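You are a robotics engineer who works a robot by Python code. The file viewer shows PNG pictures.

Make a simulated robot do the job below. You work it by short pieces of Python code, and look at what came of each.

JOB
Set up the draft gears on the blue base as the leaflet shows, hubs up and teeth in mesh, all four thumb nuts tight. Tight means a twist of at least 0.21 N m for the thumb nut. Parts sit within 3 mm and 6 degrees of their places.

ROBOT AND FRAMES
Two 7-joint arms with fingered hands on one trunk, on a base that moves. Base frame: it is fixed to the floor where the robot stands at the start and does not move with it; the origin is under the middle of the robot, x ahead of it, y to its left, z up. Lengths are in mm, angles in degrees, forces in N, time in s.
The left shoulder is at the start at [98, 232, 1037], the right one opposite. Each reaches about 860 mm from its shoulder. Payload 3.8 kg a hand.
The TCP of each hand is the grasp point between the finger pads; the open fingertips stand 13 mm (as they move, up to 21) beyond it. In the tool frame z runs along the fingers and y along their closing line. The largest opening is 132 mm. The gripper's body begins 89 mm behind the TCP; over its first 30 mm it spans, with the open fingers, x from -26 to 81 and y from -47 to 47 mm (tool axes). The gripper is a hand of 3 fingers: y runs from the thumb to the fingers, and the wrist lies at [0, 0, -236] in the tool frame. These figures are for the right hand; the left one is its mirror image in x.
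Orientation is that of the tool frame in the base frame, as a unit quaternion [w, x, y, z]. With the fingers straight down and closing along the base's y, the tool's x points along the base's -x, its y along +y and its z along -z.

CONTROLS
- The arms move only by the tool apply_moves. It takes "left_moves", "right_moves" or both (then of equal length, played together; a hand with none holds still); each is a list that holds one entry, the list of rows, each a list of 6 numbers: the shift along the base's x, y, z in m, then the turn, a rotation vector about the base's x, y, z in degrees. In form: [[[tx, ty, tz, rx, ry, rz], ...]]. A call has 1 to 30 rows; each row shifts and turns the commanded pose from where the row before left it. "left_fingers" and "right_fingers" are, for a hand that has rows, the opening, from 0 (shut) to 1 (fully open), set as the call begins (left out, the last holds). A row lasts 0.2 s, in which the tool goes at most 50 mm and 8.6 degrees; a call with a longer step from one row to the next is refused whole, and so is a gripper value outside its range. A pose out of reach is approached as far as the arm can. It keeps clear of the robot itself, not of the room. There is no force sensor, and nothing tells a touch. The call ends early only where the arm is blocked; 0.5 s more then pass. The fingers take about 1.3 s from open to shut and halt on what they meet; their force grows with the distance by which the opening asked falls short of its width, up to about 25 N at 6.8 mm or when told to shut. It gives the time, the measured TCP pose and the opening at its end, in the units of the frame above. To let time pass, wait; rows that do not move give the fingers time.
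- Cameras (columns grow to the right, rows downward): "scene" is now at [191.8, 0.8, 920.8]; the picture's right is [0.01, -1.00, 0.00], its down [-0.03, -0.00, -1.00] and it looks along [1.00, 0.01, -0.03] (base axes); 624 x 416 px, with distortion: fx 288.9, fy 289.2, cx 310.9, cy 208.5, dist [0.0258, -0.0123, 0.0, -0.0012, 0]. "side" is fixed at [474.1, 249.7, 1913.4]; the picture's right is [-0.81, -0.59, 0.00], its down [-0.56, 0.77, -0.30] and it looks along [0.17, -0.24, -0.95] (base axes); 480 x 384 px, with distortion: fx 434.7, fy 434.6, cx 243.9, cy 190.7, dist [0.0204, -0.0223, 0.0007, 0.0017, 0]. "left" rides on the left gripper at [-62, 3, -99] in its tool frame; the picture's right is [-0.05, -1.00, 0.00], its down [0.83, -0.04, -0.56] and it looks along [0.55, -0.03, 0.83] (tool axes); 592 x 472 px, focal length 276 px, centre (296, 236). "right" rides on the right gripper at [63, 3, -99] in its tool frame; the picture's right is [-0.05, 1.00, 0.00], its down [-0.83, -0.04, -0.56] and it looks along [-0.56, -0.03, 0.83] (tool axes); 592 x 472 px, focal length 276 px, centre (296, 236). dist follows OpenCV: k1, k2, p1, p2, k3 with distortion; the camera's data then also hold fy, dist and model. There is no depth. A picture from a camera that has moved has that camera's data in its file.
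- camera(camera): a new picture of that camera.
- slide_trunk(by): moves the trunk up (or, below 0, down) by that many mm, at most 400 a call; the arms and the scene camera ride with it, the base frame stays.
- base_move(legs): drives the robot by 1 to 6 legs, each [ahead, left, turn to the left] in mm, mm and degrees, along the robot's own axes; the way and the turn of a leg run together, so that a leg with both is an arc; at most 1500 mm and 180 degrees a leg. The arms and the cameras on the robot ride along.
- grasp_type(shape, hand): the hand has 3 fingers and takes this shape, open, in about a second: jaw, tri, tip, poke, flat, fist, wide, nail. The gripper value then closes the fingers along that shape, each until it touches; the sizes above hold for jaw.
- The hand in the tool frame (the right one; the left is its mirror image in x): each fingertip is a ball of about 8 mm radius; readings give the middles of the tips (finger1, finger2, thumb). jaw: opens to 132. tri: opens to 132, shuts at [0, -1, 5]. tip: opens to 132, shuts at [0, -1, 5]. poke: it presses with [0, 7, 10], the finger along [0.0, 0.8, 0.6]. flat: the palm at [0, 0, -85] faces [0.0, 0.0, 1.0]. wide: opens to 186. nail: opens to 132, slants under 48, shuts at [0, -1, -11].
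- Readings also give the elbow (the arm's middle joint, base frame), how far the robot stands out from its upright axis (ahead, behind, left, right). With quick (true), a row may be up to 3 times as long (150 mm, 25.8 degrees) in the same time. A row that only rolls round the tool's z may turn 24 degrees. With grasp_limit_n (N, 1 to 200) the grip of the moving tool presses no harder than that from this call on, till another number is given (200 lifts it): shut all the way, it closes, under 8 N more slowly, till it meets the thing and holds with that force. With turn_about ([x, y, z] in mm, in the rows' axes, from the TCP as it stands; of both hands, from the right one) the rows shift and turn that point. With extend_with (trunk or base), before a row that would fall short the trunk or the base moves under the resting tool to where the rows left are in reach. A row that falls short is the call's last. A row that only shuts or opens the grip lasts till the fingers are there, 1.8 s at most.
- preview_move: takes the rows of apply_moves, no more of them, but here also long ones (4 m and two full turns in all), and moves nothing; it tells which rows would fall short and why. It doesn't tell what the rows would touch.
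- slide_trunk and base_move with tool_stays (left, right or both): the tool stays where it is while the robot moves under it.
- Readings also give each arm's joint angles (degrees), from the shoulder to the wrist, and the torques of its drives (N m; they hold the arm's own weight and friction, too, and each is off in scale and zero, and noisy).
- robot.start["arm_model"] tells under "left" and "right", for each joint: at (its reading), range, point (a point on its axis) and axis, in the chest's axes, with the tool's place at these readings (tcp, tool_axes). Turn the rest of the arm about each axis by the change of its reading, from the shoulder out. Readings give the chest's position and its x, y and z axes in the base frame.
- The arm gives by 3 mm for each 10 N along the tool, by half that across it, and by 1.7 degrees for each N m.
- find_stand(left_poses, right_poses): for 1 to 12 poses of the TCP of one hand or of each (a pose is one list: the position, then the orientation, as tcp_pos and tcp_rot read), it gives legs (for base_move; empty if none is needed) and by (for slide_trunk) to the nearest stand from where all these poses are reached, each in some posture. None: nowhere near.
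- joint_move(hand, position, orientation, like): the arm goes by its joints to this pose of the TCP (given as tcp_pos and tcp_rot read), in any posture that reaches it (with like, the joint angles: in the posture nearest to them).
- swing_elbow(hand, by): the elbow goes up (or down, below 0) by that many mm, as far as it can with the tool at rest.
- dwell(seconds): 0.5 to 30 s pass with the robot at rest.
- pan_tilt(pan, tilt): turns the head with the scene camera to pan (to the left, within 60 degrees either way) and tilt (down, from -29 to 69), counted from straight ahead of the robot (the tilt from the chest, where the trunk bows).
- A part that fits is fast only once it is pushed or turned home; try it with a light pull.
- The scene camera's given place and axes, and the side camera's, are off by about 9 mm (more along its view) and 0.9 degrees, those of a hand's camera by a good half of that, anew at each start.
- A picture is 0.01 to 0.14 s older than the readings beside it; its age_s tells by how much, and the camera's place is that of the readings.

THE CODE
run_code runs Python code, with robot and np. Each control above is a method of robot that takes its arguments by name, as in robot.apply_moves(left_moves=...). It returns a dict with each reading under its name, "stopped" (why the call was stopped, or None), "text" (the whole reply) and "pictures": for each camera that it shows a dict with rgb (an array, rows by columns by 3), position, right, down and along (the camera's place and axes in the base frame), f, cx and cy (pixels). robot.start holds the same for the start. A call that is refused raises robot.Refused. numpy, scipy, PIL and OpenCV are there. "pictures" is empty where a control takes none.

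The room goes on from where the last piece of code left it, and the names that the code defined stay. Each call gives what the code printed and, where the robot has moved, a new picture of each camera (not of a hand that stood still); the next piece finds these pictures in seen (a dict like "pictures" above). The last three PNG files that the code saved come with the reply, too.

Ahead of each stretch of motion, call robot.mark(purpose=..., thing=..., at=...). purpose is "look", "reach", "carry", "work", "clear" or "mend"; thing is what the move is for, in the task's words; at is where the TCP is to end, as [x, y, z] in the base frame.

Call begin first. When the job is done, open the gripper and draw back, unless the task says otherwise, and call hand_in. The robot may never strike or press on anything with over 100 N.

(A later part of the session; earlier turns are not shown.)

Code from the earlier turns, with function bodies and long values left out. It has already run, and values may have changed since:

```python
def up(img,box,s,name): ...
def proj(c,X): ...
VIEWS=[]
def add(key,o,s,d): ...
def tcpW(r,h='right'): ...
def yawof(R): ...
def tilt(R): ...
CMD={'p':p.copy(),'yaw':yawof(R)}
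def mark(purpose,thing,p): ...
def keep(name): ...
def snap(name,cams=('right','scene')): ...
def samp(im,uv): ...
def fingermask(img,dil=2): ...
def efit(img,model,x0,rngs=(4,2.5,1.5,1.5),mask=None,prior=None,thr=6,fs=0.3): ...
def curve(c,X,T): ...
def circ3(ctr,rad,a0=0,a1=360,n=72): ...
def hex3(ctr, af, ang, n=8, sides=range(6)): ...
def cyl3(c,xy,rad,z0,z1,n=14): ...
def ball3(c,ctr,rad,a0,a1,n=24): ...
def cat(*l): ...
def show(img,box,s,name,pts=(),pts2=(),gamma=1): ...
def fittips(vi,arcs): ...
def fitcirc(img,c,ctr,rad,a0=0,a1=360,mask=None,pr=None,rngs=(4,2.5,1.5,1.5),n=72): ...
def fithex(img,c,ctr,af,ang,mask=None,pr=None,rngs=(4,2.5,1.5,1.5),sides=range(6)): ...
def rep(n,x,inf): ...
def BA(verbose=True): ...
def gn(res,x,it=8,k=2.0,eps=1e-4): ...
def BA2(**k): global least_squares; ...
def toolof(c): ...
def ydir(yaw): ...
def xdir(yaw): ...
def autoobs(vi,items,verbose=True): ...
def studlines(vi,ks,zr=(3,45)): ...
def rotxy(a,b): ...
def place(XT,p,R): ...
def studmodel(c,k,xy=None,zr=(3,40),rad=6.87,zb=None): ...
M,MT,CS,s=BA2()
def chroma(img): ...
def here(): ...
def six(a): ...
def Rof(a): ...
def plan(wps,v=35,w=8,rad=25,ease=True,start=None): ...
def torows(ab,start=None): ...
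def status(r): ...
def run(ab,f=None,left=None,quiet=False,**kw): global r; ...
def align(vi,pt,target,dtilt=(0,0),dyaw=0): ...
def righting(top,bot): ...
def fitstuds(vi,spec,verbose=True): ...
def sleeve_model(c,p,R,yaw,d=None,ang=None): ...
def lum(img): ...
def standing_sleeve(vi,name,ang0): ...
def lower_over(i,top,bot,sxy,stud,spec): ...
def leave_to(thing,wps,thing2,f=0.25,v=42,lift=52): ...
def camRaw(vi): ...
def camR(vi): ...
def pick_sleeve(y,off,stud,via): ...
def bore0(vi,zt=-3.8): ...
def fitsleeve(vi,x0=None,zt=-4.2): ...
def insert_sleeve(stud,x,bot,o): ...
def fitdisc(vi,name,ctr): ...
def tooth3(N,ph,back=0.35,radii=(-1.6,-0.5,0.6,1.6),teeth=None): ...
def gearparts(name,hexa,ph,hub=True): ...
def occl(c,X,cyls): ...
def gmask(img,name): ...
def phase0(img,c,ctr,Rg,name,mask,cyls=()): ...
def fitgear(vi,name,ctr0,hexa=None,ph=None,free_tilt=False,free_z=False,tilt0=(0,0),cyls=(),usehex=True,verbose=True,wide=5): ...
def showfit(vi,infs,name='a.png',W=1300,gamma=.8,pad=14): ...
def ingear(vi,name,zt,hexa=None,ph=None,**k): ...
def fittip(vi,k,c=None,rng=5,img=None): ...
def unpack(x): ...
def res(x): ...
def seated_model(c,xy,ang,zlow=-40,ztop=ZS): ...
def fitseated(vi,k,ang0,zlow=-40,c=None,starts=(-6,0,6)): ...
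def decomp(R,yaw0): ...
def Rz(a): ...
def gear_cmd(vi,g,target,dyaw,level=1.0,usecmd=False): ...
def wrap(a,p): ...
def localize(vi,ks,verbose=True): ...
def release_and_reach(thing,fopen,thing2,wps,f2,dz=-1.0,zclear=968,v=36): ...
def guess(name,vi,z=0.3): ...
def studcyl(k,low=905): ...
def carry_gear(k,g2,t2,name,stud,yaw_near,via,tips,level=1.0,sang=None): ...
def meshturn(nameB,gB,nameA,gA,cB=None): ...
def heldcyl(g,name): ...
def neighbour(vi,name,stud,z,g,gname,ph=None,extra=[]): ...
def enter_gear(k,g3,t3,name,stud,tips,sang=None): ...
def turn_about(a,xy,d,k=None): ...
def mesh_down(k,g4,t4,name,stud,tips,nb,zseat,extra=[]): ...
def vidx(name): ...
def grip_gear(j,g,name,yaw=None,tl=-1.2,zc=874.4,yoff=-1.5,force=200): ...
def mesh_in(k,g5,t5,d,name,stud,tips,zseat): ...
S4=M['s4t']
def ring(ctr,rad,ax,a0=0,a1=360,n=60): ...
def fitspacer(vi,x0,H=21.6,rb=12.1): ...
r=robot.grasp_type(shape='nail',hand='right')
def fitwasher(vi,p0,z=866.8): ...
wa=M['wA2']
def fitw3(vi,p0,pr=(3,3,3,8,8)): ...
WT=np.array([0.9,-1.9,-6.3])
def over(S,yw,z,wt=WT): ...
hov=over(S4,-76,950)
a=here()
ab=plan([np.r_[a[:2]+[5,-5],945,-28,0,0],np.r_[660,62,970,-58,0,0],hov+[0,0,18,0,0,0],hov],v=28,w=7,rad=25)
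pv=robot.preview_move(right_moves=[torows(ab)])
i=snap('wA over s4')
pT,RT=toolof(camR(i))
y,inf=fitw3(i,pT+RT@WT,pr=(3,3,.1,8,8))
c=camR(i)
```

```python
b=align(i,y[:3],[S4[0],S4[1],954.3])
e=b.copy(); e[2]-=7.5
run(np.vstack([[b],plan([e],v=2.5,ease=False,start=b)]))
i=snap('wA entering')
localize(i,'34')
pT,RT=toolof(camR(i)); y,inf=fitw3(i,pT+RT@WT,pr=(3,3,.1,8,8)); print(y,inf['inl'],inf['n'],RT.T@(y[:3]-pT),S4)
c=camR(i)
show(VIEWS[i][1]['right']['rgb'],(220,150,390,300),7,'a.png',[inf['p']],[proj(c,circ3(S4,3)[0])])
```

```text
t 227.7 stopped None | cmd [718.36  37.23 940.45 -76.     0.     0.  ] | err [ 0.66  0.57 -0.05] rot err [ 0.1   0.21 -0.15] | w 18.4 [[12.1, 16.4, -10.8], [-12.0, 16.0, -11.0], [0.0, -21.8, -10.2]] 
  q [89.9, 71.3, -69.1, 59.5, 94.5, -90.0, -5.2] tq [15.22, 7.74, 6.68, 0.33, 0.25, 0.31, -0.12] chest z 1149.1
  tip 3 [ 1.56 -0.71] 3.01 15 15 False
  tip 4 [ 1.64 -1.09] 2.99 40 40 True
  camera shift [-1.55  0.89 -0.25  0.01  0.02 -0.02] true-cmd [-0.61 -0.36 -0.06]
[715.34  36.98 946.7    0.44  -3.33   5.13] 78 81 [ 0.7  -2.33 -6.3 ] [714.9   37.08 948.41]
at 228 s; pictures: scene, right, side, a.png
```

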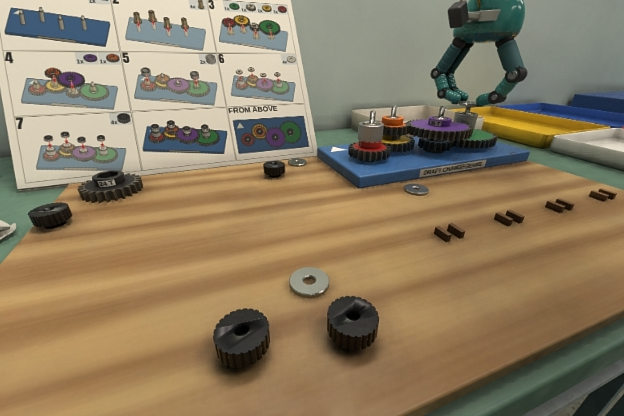

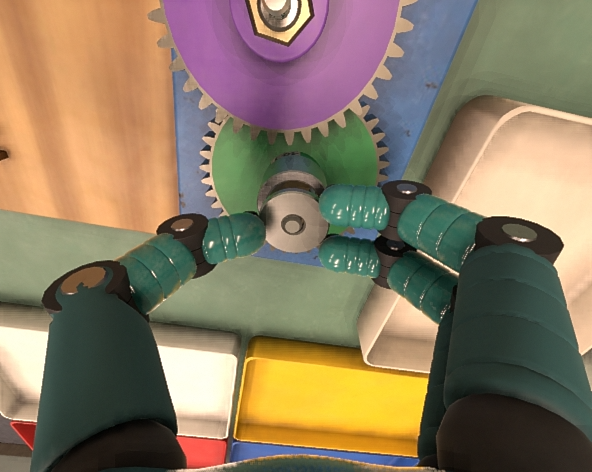

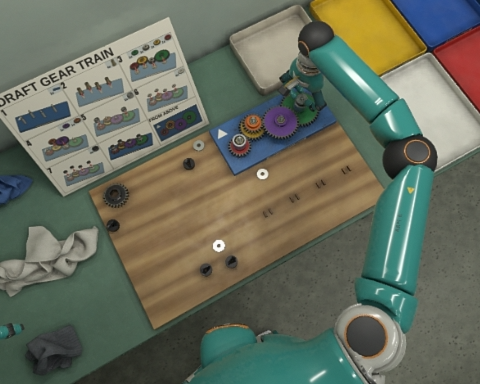

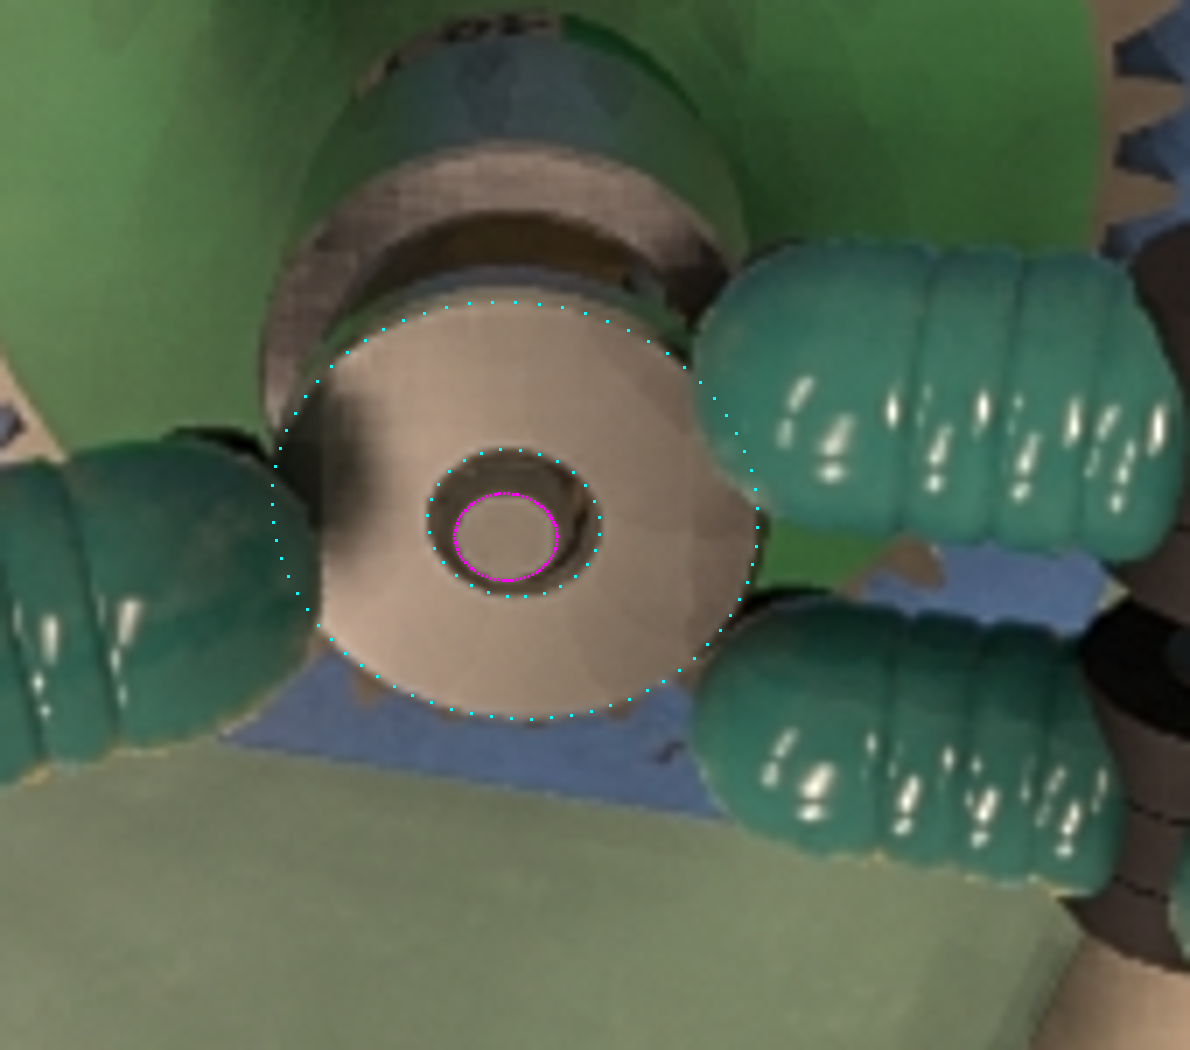

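```python
e=here()+[-0.5,0,-10.3,0,0,0]
run(plan([e],v=5))
k0=snap('wA down')
FW=40/131.5
mark('clear','washer',[*CMD['p'][:2],965])
run([here()],f=FW,quiet=True)
k=snap('released wA')
localize(k,'34'); y,inf=fitwasher(k,S4,z=935.5); print('seated',y,inf['inl'],inf['n'])
show(VIEWS[k][1]['right']['rgb'],(220,150,390,300),7,'a.png',[inf['p']])
up(VIEWS[k][1]['scene']['rgb'],(410,70,530,150),9,'b.png')
```

```text
t 228.7 stopped None | cmd [717.86  37.23 930.15 -76.     0.     0.  ] | err [ 0.64 -0.45  0.15] rot err [ 0.1   0.21 -0.15] | w 18.4 [[12.1, 16.4, -10.8], [-12.0, 16.0, -11.0], [0.0, -21.8, -10.2]] 
  q [88.7, 71.0, -69.0, 59.6, 94.3, -88.8, -5.2] tq [14.58, 7.67, 6.59, 0.34, 0.1, 0.16, -0.1] chest z 1149.1
  tip 3 [1.63 0.38] 3.0 8 8 False
  tip 4 [ 1.8  -0.12] 2.98 40 40 True
  camera shift [-1.72  0.06 -0.08  0.    0.02 -0.03] true-cmd [-0.15 -0.13  0.06]
seated [715.39  36.96  14.61   5.22] 67 73
at 230 s; pictures: scene, right, side, a.png, b.png
```

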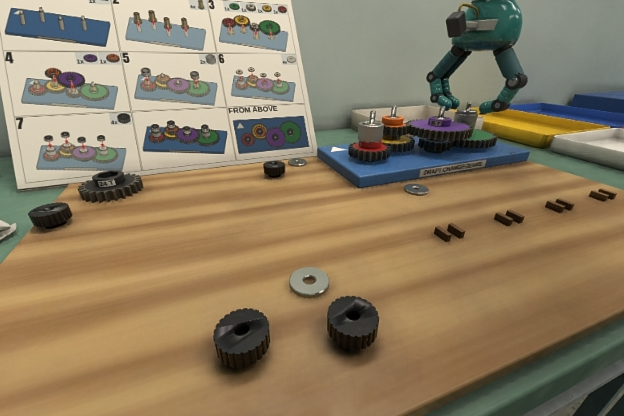

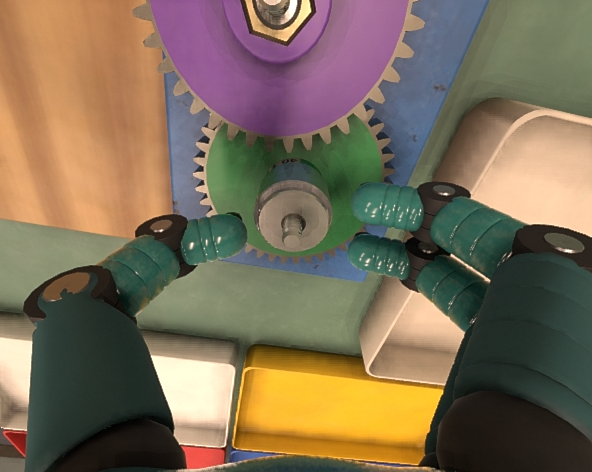

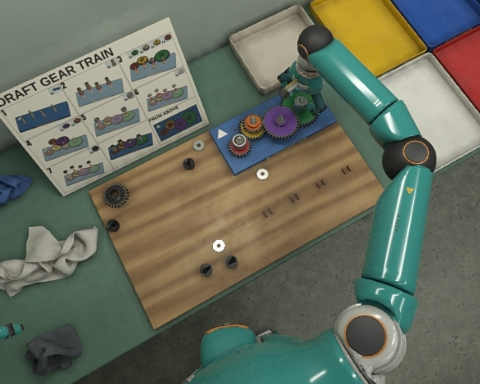

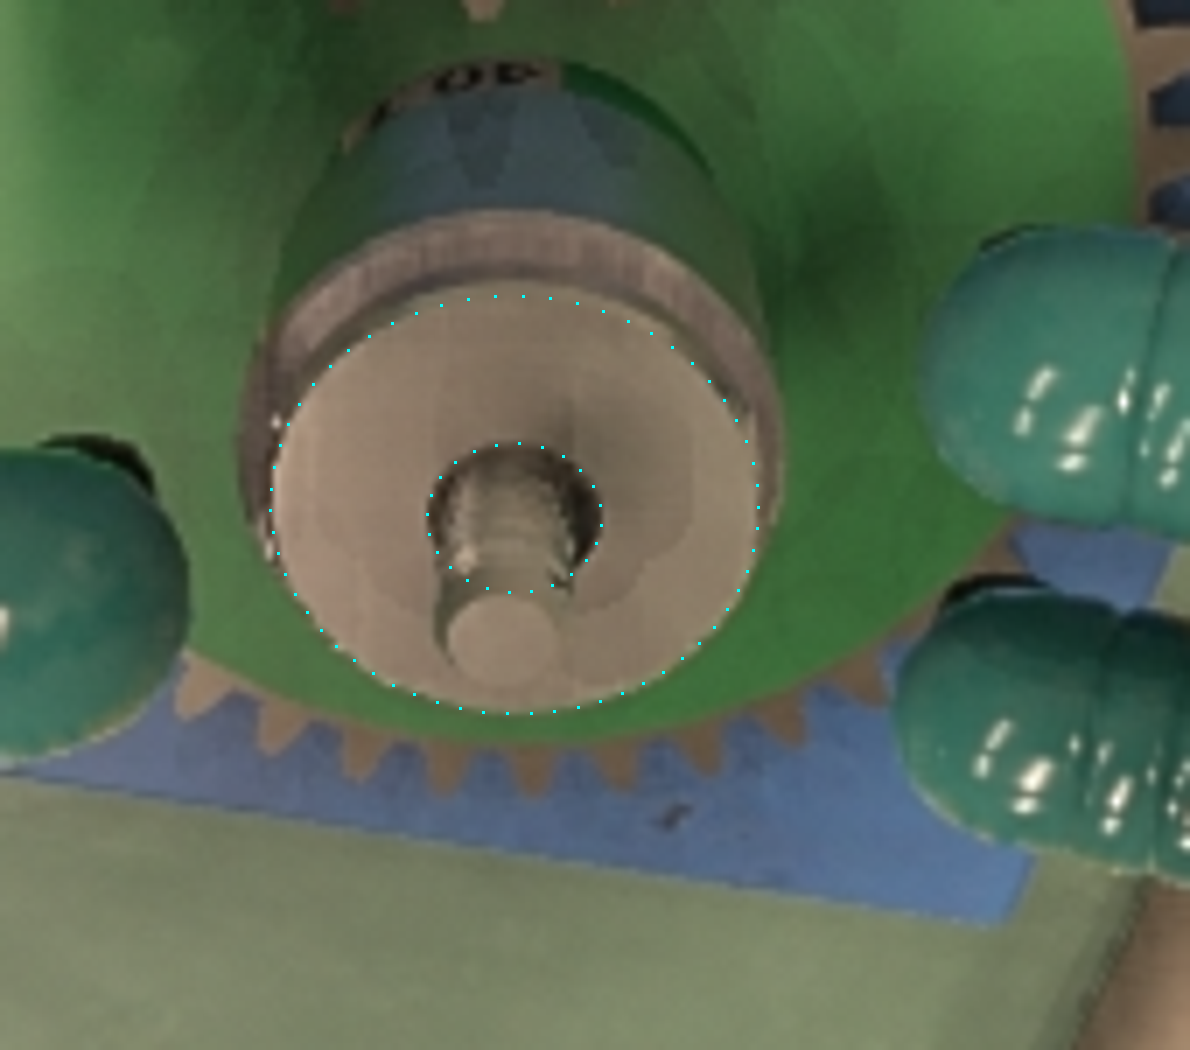

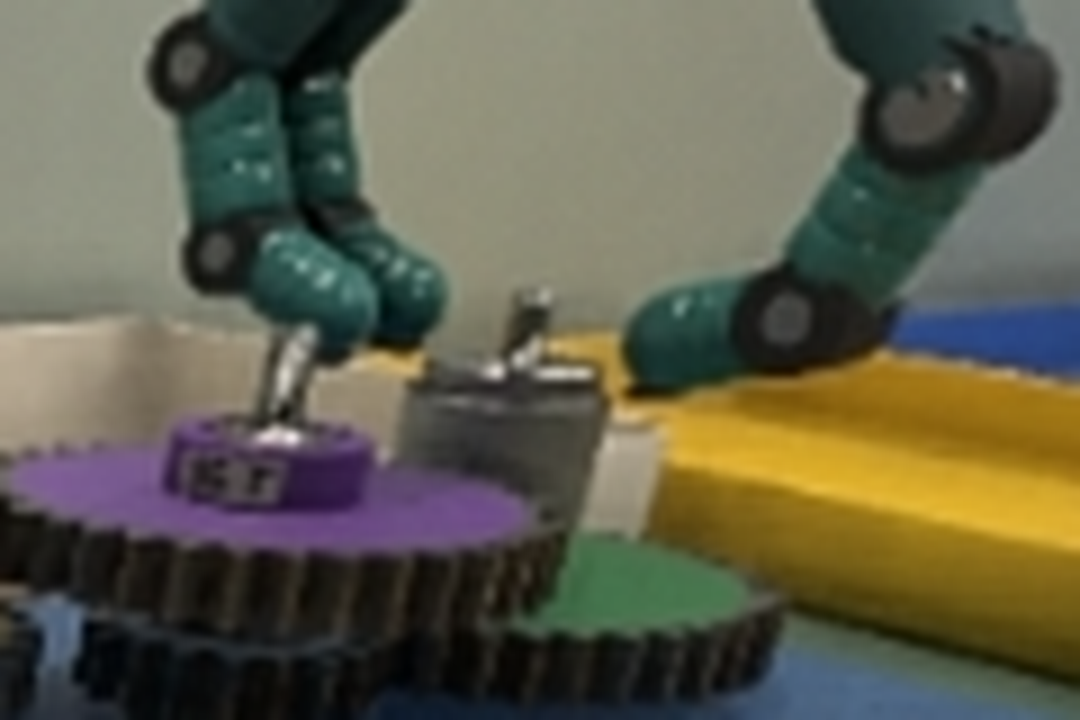

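```python
def go(wps,**kw):
    f=kw.pop('f',None); ab=plan(wps,**kw)
    pv=robot.preview_move(right_moves=[torows(ab)]); assert 'every row is in reach' in pv['text'],pv['text']
    return run(ab,f=f)
def hover_washer(name,p,yw,via,zh=876):
    hv=np.r_[p[:2]+0.5*ydir(yw)[:2]-0.6*xdir(yw)[:2],zh,yw,0,0]
    mark('reach','washer',hv)
    go([np.r_[CMD['p'][:2],972,CMD['yaw'],0,0]]+via+[hv+[0,0,55,0,0,0],hv],v=36,rad=18)
    i=snap('hover '+name); y,inf=fitwasher(i,p); pT,RT=toolof(camR(i))
    print(y,inf['inl'],inf['n'],'in tool',RT.T@(np.r_[y[:2],866.8]-pT),pT)
    show(VIEWS[i][1]['right']['rgb'],(180,100,420,330),4.5,'a.png',[inf['p']])
    return i,y
wb=M['wB2']
i,y=hover_washer('wB',wb,3,[np.r_[wb[:2]+[-2,-18],972,0,0,0]])
```

```text
t 233.5 stopped None | cmd [612.79 205.01 876.     3.     0.     0.  ] | err [0.24 0.59 1.5 ] rot err [-0.06  0.22  0.15] | w 38.5 [[11.9, 28.2, -9.6], [-11.9, 27.8, -10.1], [0.0, -28.6, -11.1]] 
  q [83.6, 75.0, -70.7, 105.0, 89.8, -81.0, -43.7] tq [12.42, 7.19, 7.37, 0.56, 0.08, 0.12, -0.15] chest z 1148.9
[611.42 204.99  14.45   5.06] 80 84 in tool [ 0.86 -0.34 10.02] [612.29 205.39 876.81]
at 234 s; pictures: scene, right, side, a.png
```

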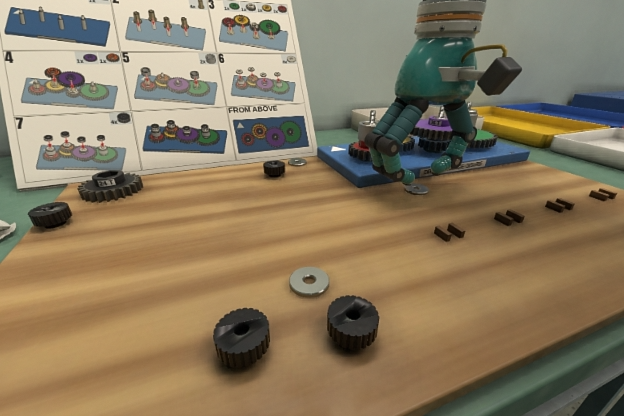

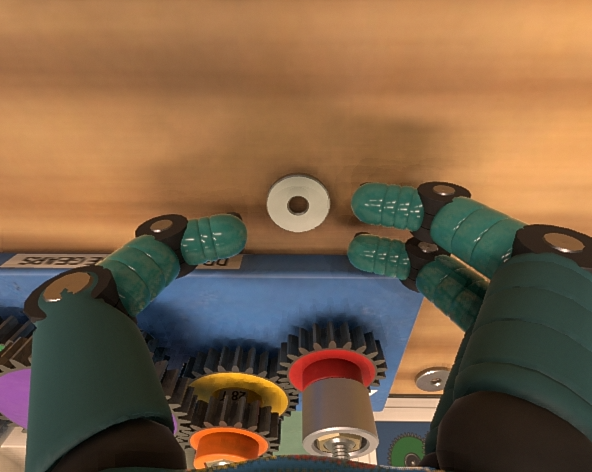

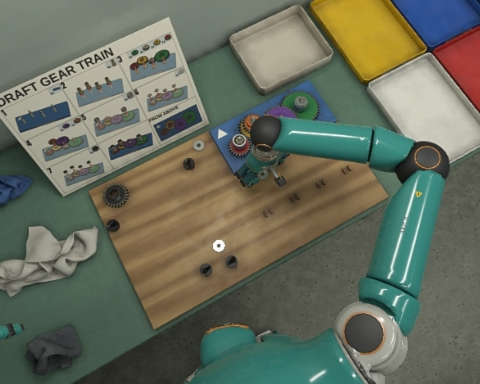

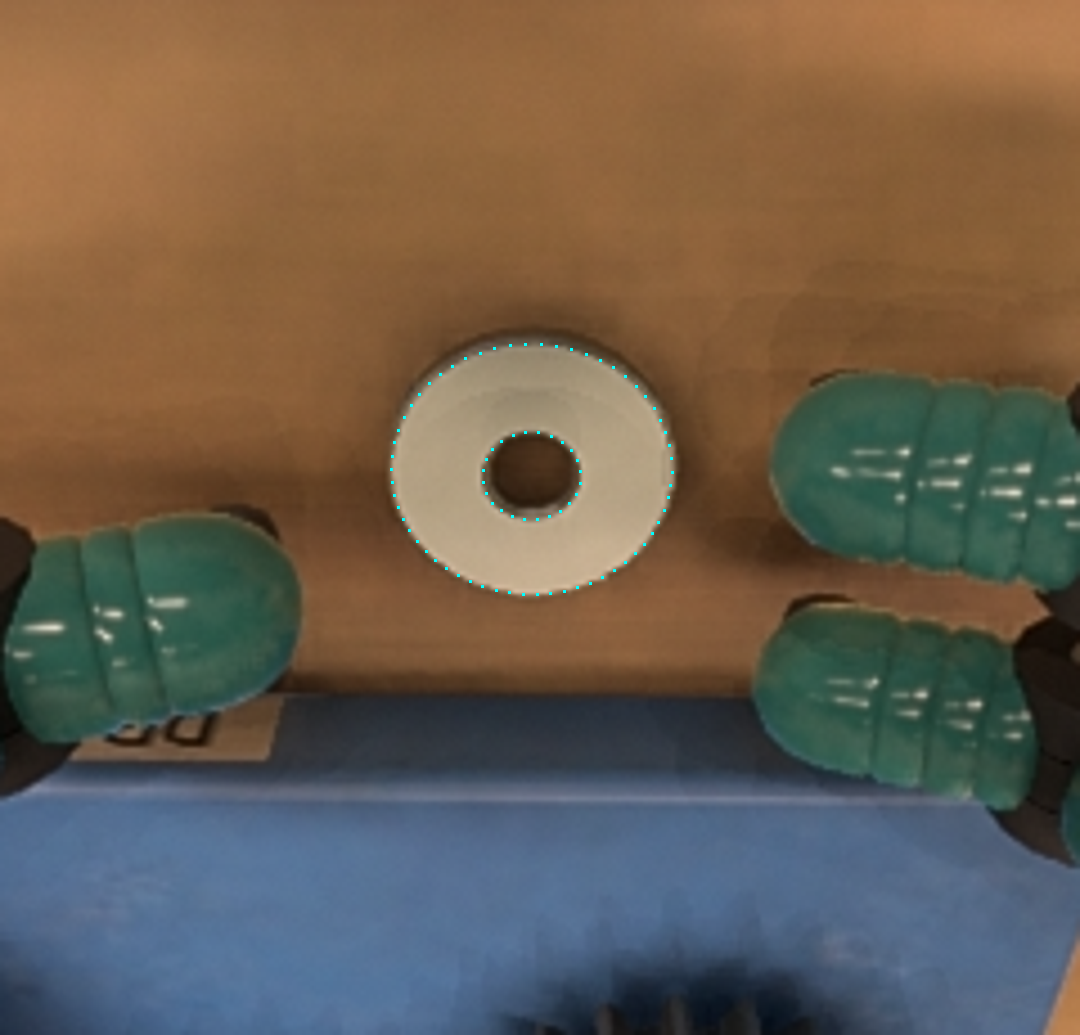

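```python
def pick_washer(name,i,y,S):
    pT=toolof(camR(i))[0]; yw=CMD['yaw']
    g=np.r_[here()[:2]+(y[:2]-pT[:2])+0.5*ydir(yw)[:2]-0.6*xdir(yw)[:2],858.8,yw,0,0]
    mark('reach','washer',g)
    run([g+[0,0,z,0,0,0] for z in (10,4.5,1.5,0)])
    run([here()]*3,f=0,grasp_limit_n=5)
    snap('grip '+name)
    assert 15<r['right_width']<23
    mark('carry','washer',np.r_[S[:2],930])
    a=here(); run([a+[0,0,z,0,0,0] for z in (2,7,15,23,31)])
    i=snap('lift '+name)
    pT,RT=toolof(camR(i)); y,inf=fitw3(i,pT+RT@WT,pr=(3,3,.1,8,8)); wt=RT.T@(y[:3]-pT); print(y,inf['inl'],inf['n'],wt)
    show(VIEWS[i][1]['right']['rgb'],(220,160,390,300),7,'a.png',[inf['p']])
    return i,wt,inf
S2=M['s2t']; S3=M['s3t']
i,wt,inf=pick_washer('wB',i,y,S3)
```

```text
t 234.6 stopped None | cmd [612.49 205.14 858.8    3.     0.     0.  ] | err [ 0.24 -1.23  0.8 ] rot err [-0.06  0.22  0.15] | w 38.3 [[11.9, 28.2, -9.6], [-11.9, 27.8, -10.1], [0.0, -28.6, -11.1]] 
  q [82.0, 74.2, -71.2, 104.5, 88.2, -79.4, -43.7] tq [11.84, 6.54, 7.15, 0.31, -0.03, 0.11, -0.09] chest z 1148.9
t 236.1 stopped None | cmd [612.49 205.14 858.8    3.     0.     0.  ] | err [ 0.15 -1.05  0.7 ] rot err [-0.06  0.22  0.15] | w 20.7 [[11.5, 17.0, -10.8], [-11.8, 18.3, -11.4], [-0.1, -22.5, -11.4]] 
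  q [82.0, 74.1, -71.2, 104.6, 88.2, -79.4, -43.7] tq [12.14, 7.14, 7.23, 0.47, 0.09, 0.05, -0.16] chest z 1148.8
t 237.6 stopped None | cmd [612.49 205.14 889.8    3.     0.     0.  ] | err [-0.12  0.7   0.8 ] rot err [-0.06  0.22  0.04] | w 19.9 [[11.5, 17.0, -10.8], [-11.6, 17.8, -9.6], [-0.2, -21.0, -10.8]] 
  q [84.4, 75.5, -69.3, 105.5, 90.8, -82.7, -43.6] tq [12.66, 7.3, 7.49, 0.25, 0.15, 0.03, -0.17] chest z 1148.9
[612.23 204.38 896.71   1.44  -0.81   5.14] 78 82 [-0.16 -1.11 -6.31]
at 238 s; pictures: scene, right, side, a.png
```

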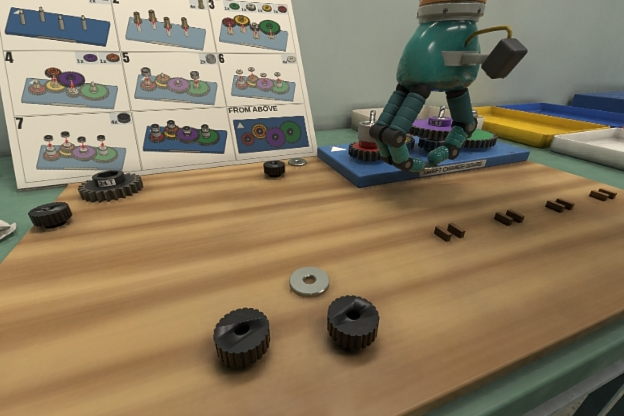

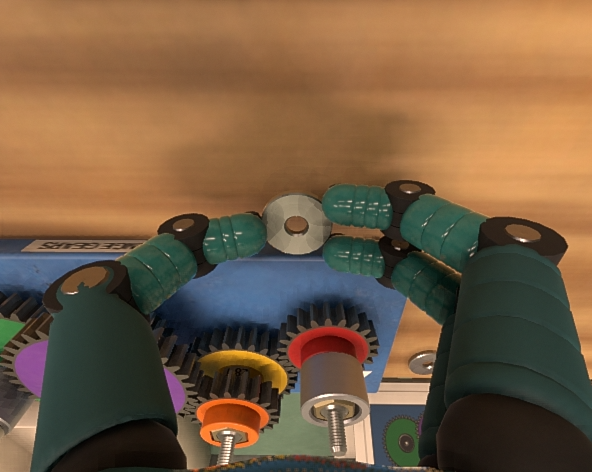

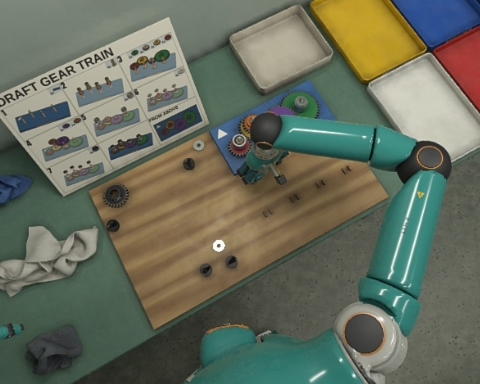

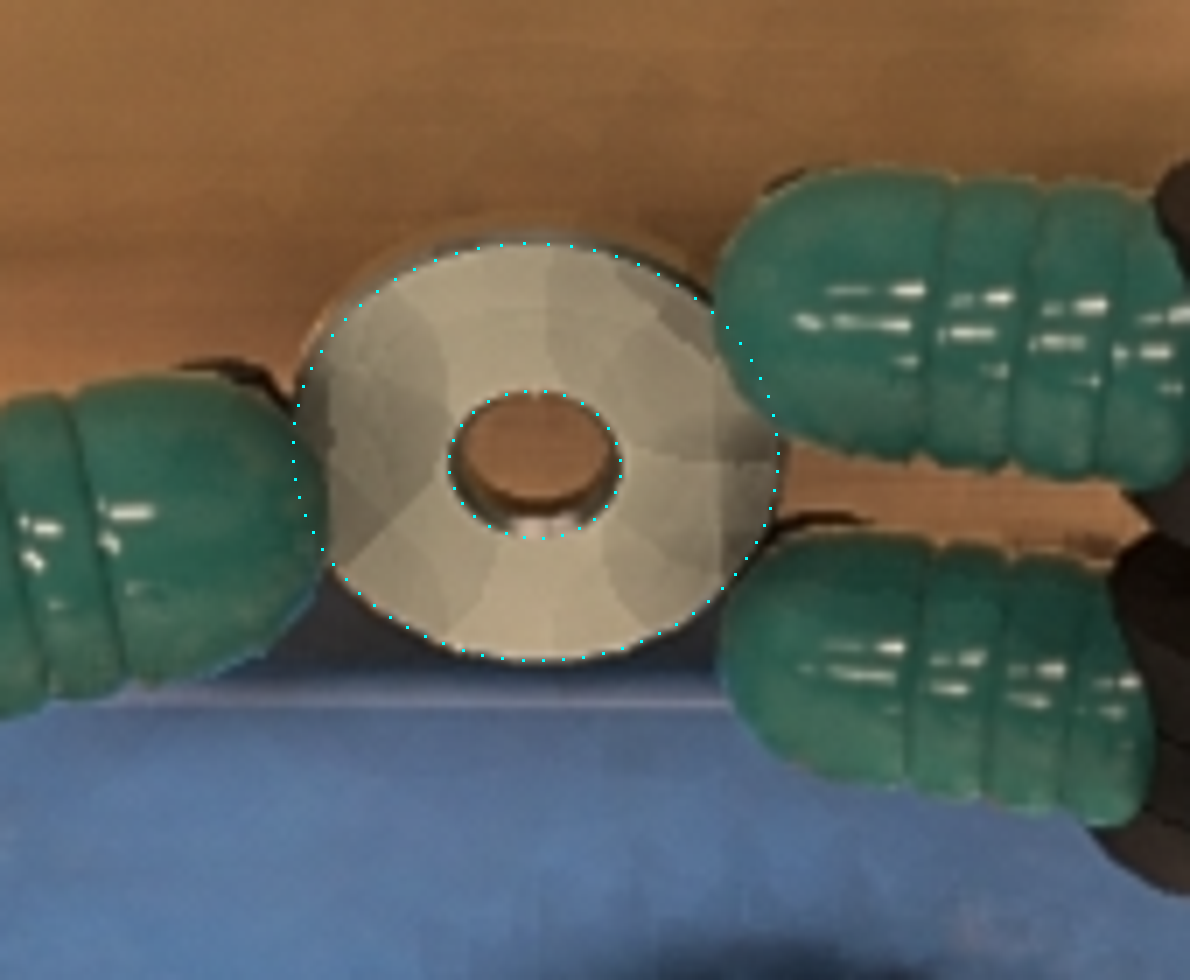

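```python
def carry_washer(name,S,k,yw,wt,via):
    hov=over(S,yw,950,wt); a=here()
    go([np.r_[a[:2],970,a[3],0,0]]+via+[hov+[0,0,19,0,0,0],hov],v=28,w=7.5,rad=16)
    i=snap(name+' over s'+k)
    localize(i,[q for q in '1234' if q!=k])
    pT,RT=toolof(camR(i)); y,inf=fitw3(i,pT+RT@wt,pr=(3,3,.1,8,8)); print(y,inf['inl'],inf['n'],RT.T@(y[:3]-pT),S)
    c=camR(i)
    show(VIEWS[i][1]['right']['rgb'],(220,150,390,300),7,'a.png',[inf['p']],[proj(c,circ3(S,3)[0]),proj(c,circ3([*S[:2],931],16.4)[0])])
    return i,y
i,y=carry_washer('wB',S3,'3',-65,wt,[])
```

```text
t 240.9 stopped None | cmd [698.02 107.48 950.   -65.     0.     0.  ] | err [ 1.77 -0.45  0.6 ] rot err [-0.07  0.15  0.14] | w 19.5 [[11.5, 17.0, -10.8], [-11.6, 17.8, -9.6], [-0.2, -21.0, -10.8]] 
  q [91.5, 73.1, -69.6, 75.6, 95.4, -89.8, -1.6] tq [14.65, 6.84, 7.03, -0.49, 0.05, 0.12, -0.15] chest z 1148.8
  tip 1 [-1. -1.] 3.0 0 0 False
  tip 2 [-1.46 -1.28] 2.63 20 35 False
  tip 4 [2.64 1.1 ] 2.95 40 40 True
  camera shift [-2.38 -0.9   0.06 -0.01  0.03 -0.08] true-cmd [ 0.38 -0.35  0.33]
[697.47 106.48 956.66  -0.07  -1.82   5.13] 66 69 [-0.18 -1.12 -6.33] [697.08 106.87 948.41]
at 241 s; pictures: scene, right, side, a.png
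```

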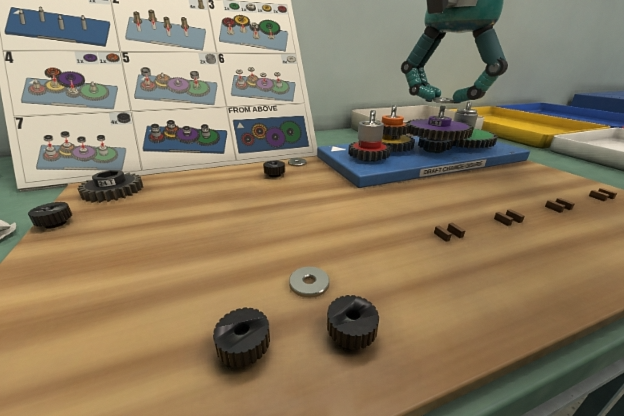

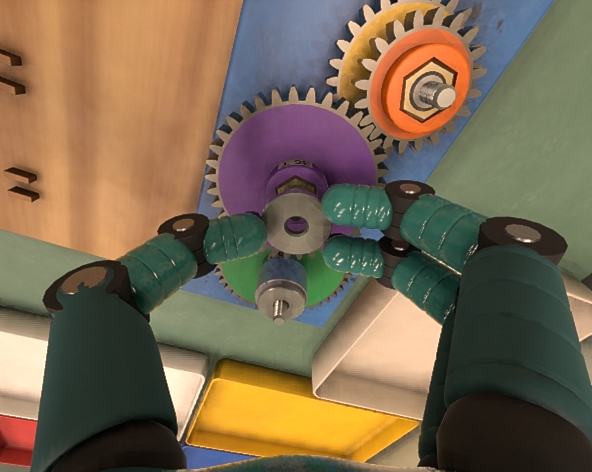

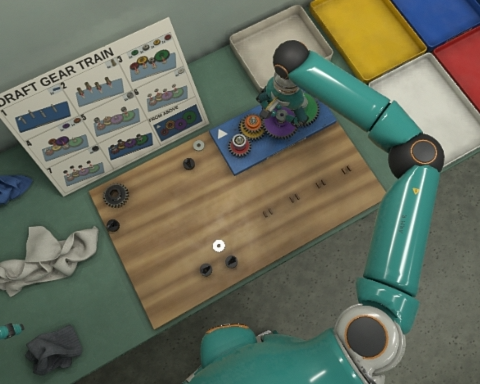

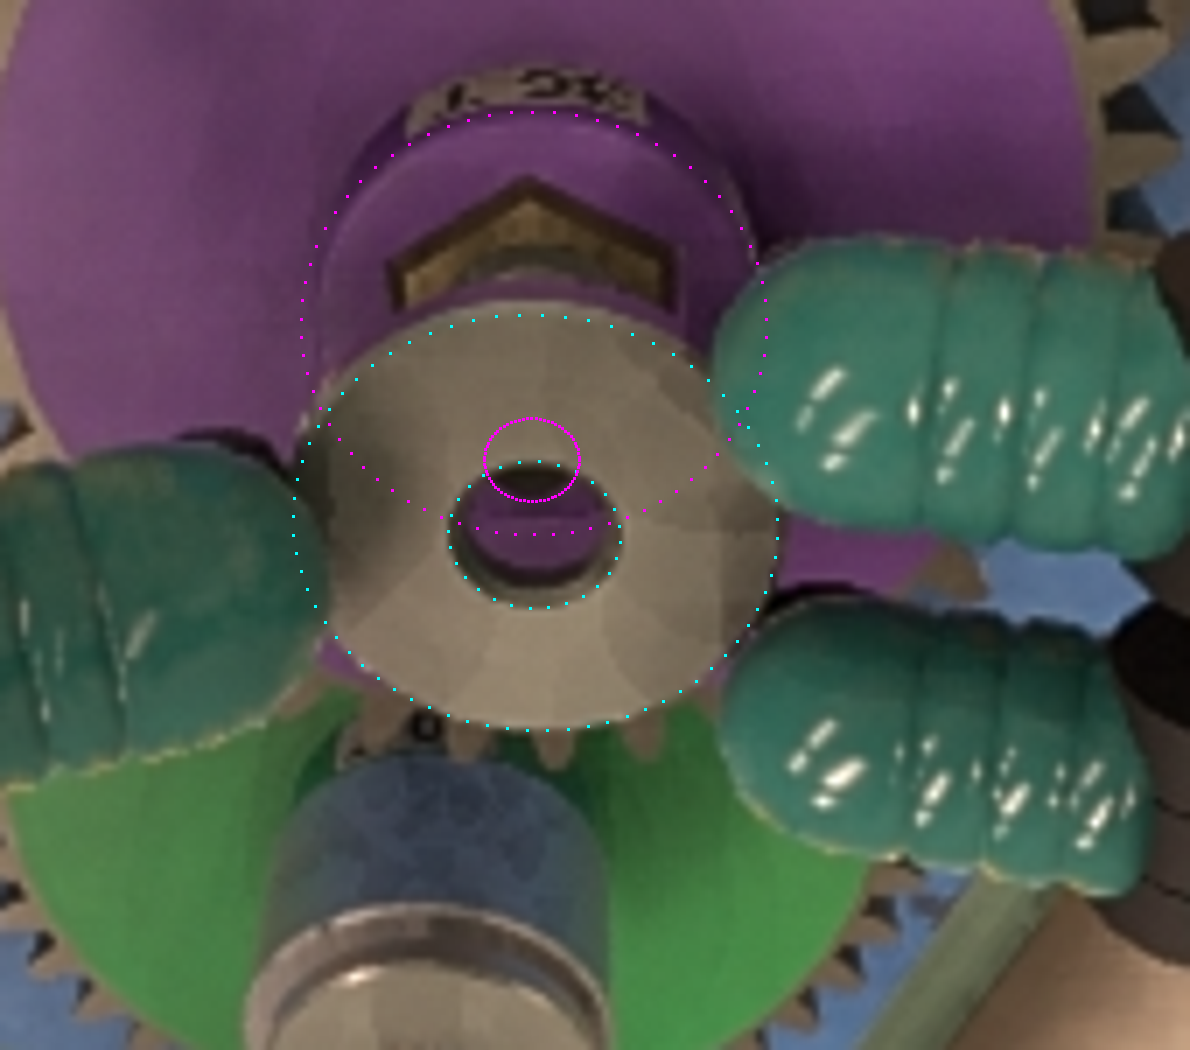

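```python
def put_washer(name,i,y,S,k,wt):
    b=align(i,y[:3],[S[0],S[1],954.3]); e=b.copy(); e[2]-=7.5
    run(np.vstack([[b],plan([e],v=2.5,ease=False,start=b)]))
    i=snap(name+' entering'); localize(i,'1234')
    pT,RT=toolof(camR(i)); y,inf=fitw3(i,pT+RT@wt,pr=(3,3,.1,8,8)); w2=RT.T@(y[:3]-pT); print(y,inf['inl'],inf['n'],w2,S)
    show(VIEWS[i][1]['right']['rgb'],(220,150,390,300),6,'c.png',[inf['p']],[proj(camR(i),circ3(S,3)[0])])
    assert inf['inl']>50 and np.linalg.norm(w2-wt)<1.0 and np.linalg.norm(y[:2]-S[:2])<1.1 and np.abs(y[3:5]).max()<7
    e=here()+[*(0.7*(S[:2]-y[:2])),936.3-y[2],0,0,0]
    run(plan([e],v=5))
    mark('clear','washer',[*CMD['p'][:2],965])
    run([here()],f=FW,quiet=True)
    j=snap('released '+name); localize(j,'1234',verbose=False); y,inf=fitwasher(j,S,z=935.5); print('seated',y,inf['inl'],inf['n'])
    show(VIEWS[j][1]['right']['rgb'],(220,150,390,300),6,'a.png',[inf['p']])
    up(VIEWS[j][1]['scene']['rgb'],(340,70,510,170),7,'b.png')
put_washer('wB',i,y,S3,'3',wt)
```

```text
t 241.9 stopped None | cmd [697.63 107.86 940.14 -65.     0.     0.  ] | err [0.71 0.36 0.56] rot err [0.04 0.11 0.14] | w 19.5 [[11.5, 17.0, -10.8], [-11.6, 17.8, -9.6], [-0.2, -21.0, -10.8]] 
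  q [90.4, 73.1, -69.7, 76.1, 95.1, -88.8, -1.4] tq [14.39, 7.2, 7.38, 0.56, 0.16, 0.19, -0.08] chest z 1148.8
  tip 1 [-1. -1.] 3.0 0 0 False
  tip 2 [0.42 0.22] 2.97 40 40 True
  tip 3 [0.68 0.33] 2.98 40 40 True
  tip 4 [0.91 0.02] 2.93 40 40 True
  camera shift [-0.55 -0.24  0.16  0.07  0.01 -0.11] true-cmd [ 0.65 -0.48  0.31]
[697.34 106.76 946.77  -0.35  -1.83   5.13] 65 68 [-0.17 -1.13 -6.31] [697.08 106.87 948.41]
t 242.9 stopped None | cmd [697.44 107.94 929.68 -65.     0.     0.  ] | err [0.6  0.91 0.32] rot err [ 0.11 -0.04  0.14] | w 19.4 [[11.5, 17.0, -10.8], [-11.6, 17.8, -9.6], [-0.2, -21.0, -10.8]] 
  q [89.4, 72.9, -69.8, 76.4, 94.6, -87.6, -1.1] tq [14.01, 5.48, 7.05, 1.09, 0.83, 0.12, -0.15] chest z 1148.8
seated [697.03 107.08  14.94   4.74] 63 77
at 244 s; pictures: scene, right, side, c.png, a.png, b.png
```

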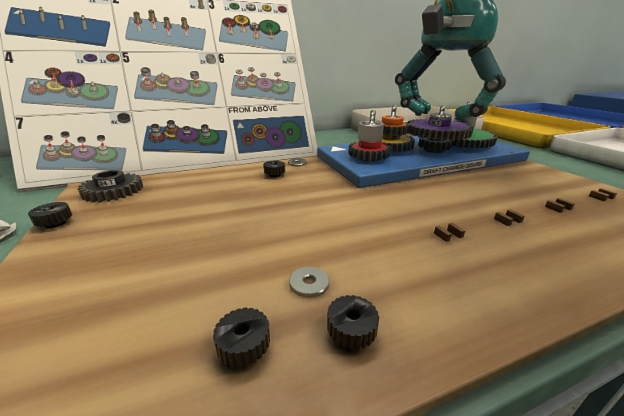

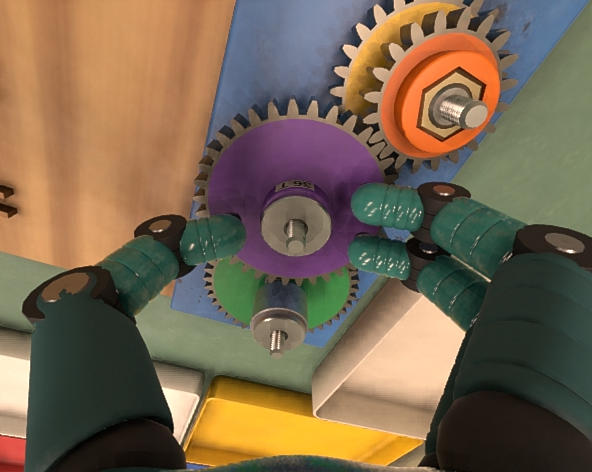

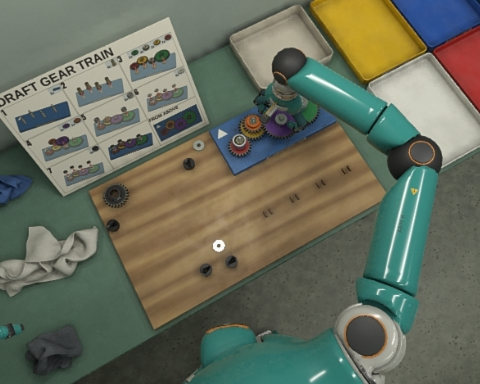

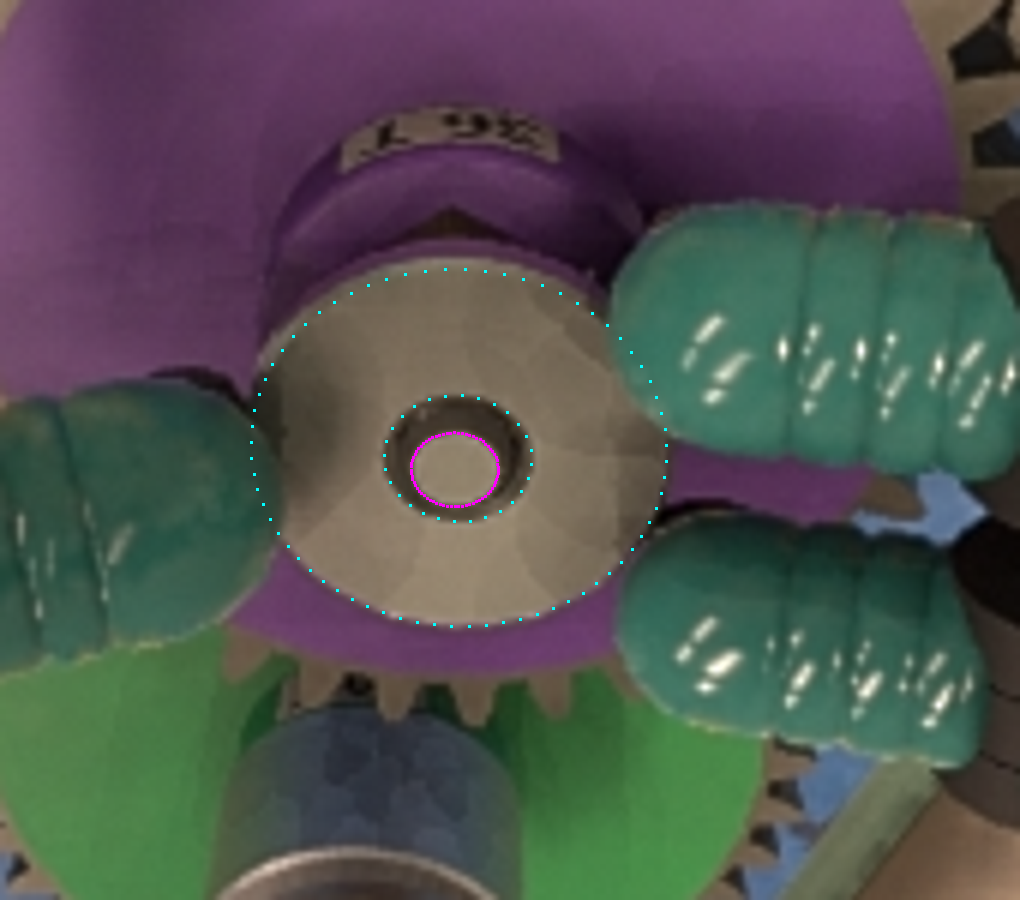

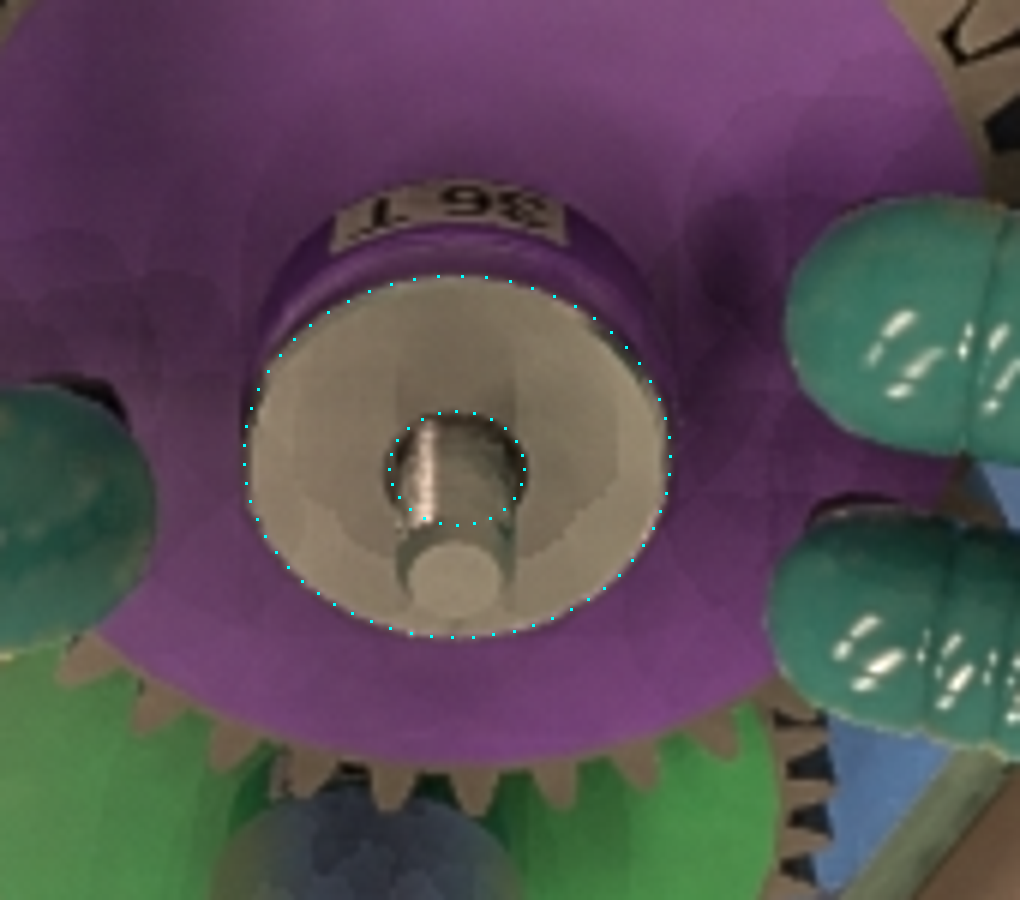

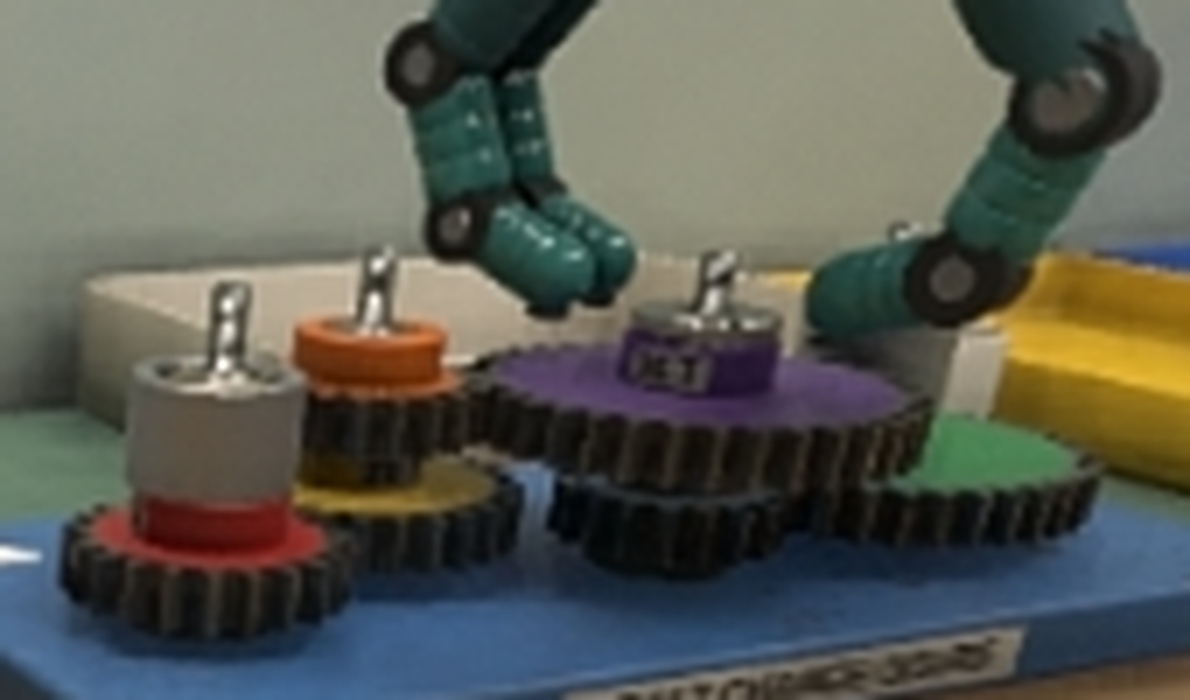

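```python
wd=np.r_[502.8,389.3,866.8]
i,y=hover_washer('wD',wd,-25,[np.r_[wd[:2]+[25,-35],965,-29,0,0]])
```

```text
t 247.5 stopped None | cmd [503.56 389.5  876.   -25.     0.     0.  ] | err [0.87 0.7  3.2 ] rot err [0.   0.   0.25] | w 38.9 [[11.8, 27.6, -11.1], [-12.5, 28.7, -12.2], [-0.1, -30.0, -12.5]] 
  q [91.6, 54.3, -74.9, 124.6, 84.2, -85.2, 25.3] tq [12.89, 4.87, 7.16, 1.16, 0.04, 0.14, -0.15] chest z 1149.0
[501.56 389.63  14.33   4.97] 84 84 in tool [ 2.86 -0.34  9.9 ] [504.28 388.74 876.71]
at 248 s; pictures: scene, right, side, a.png
```

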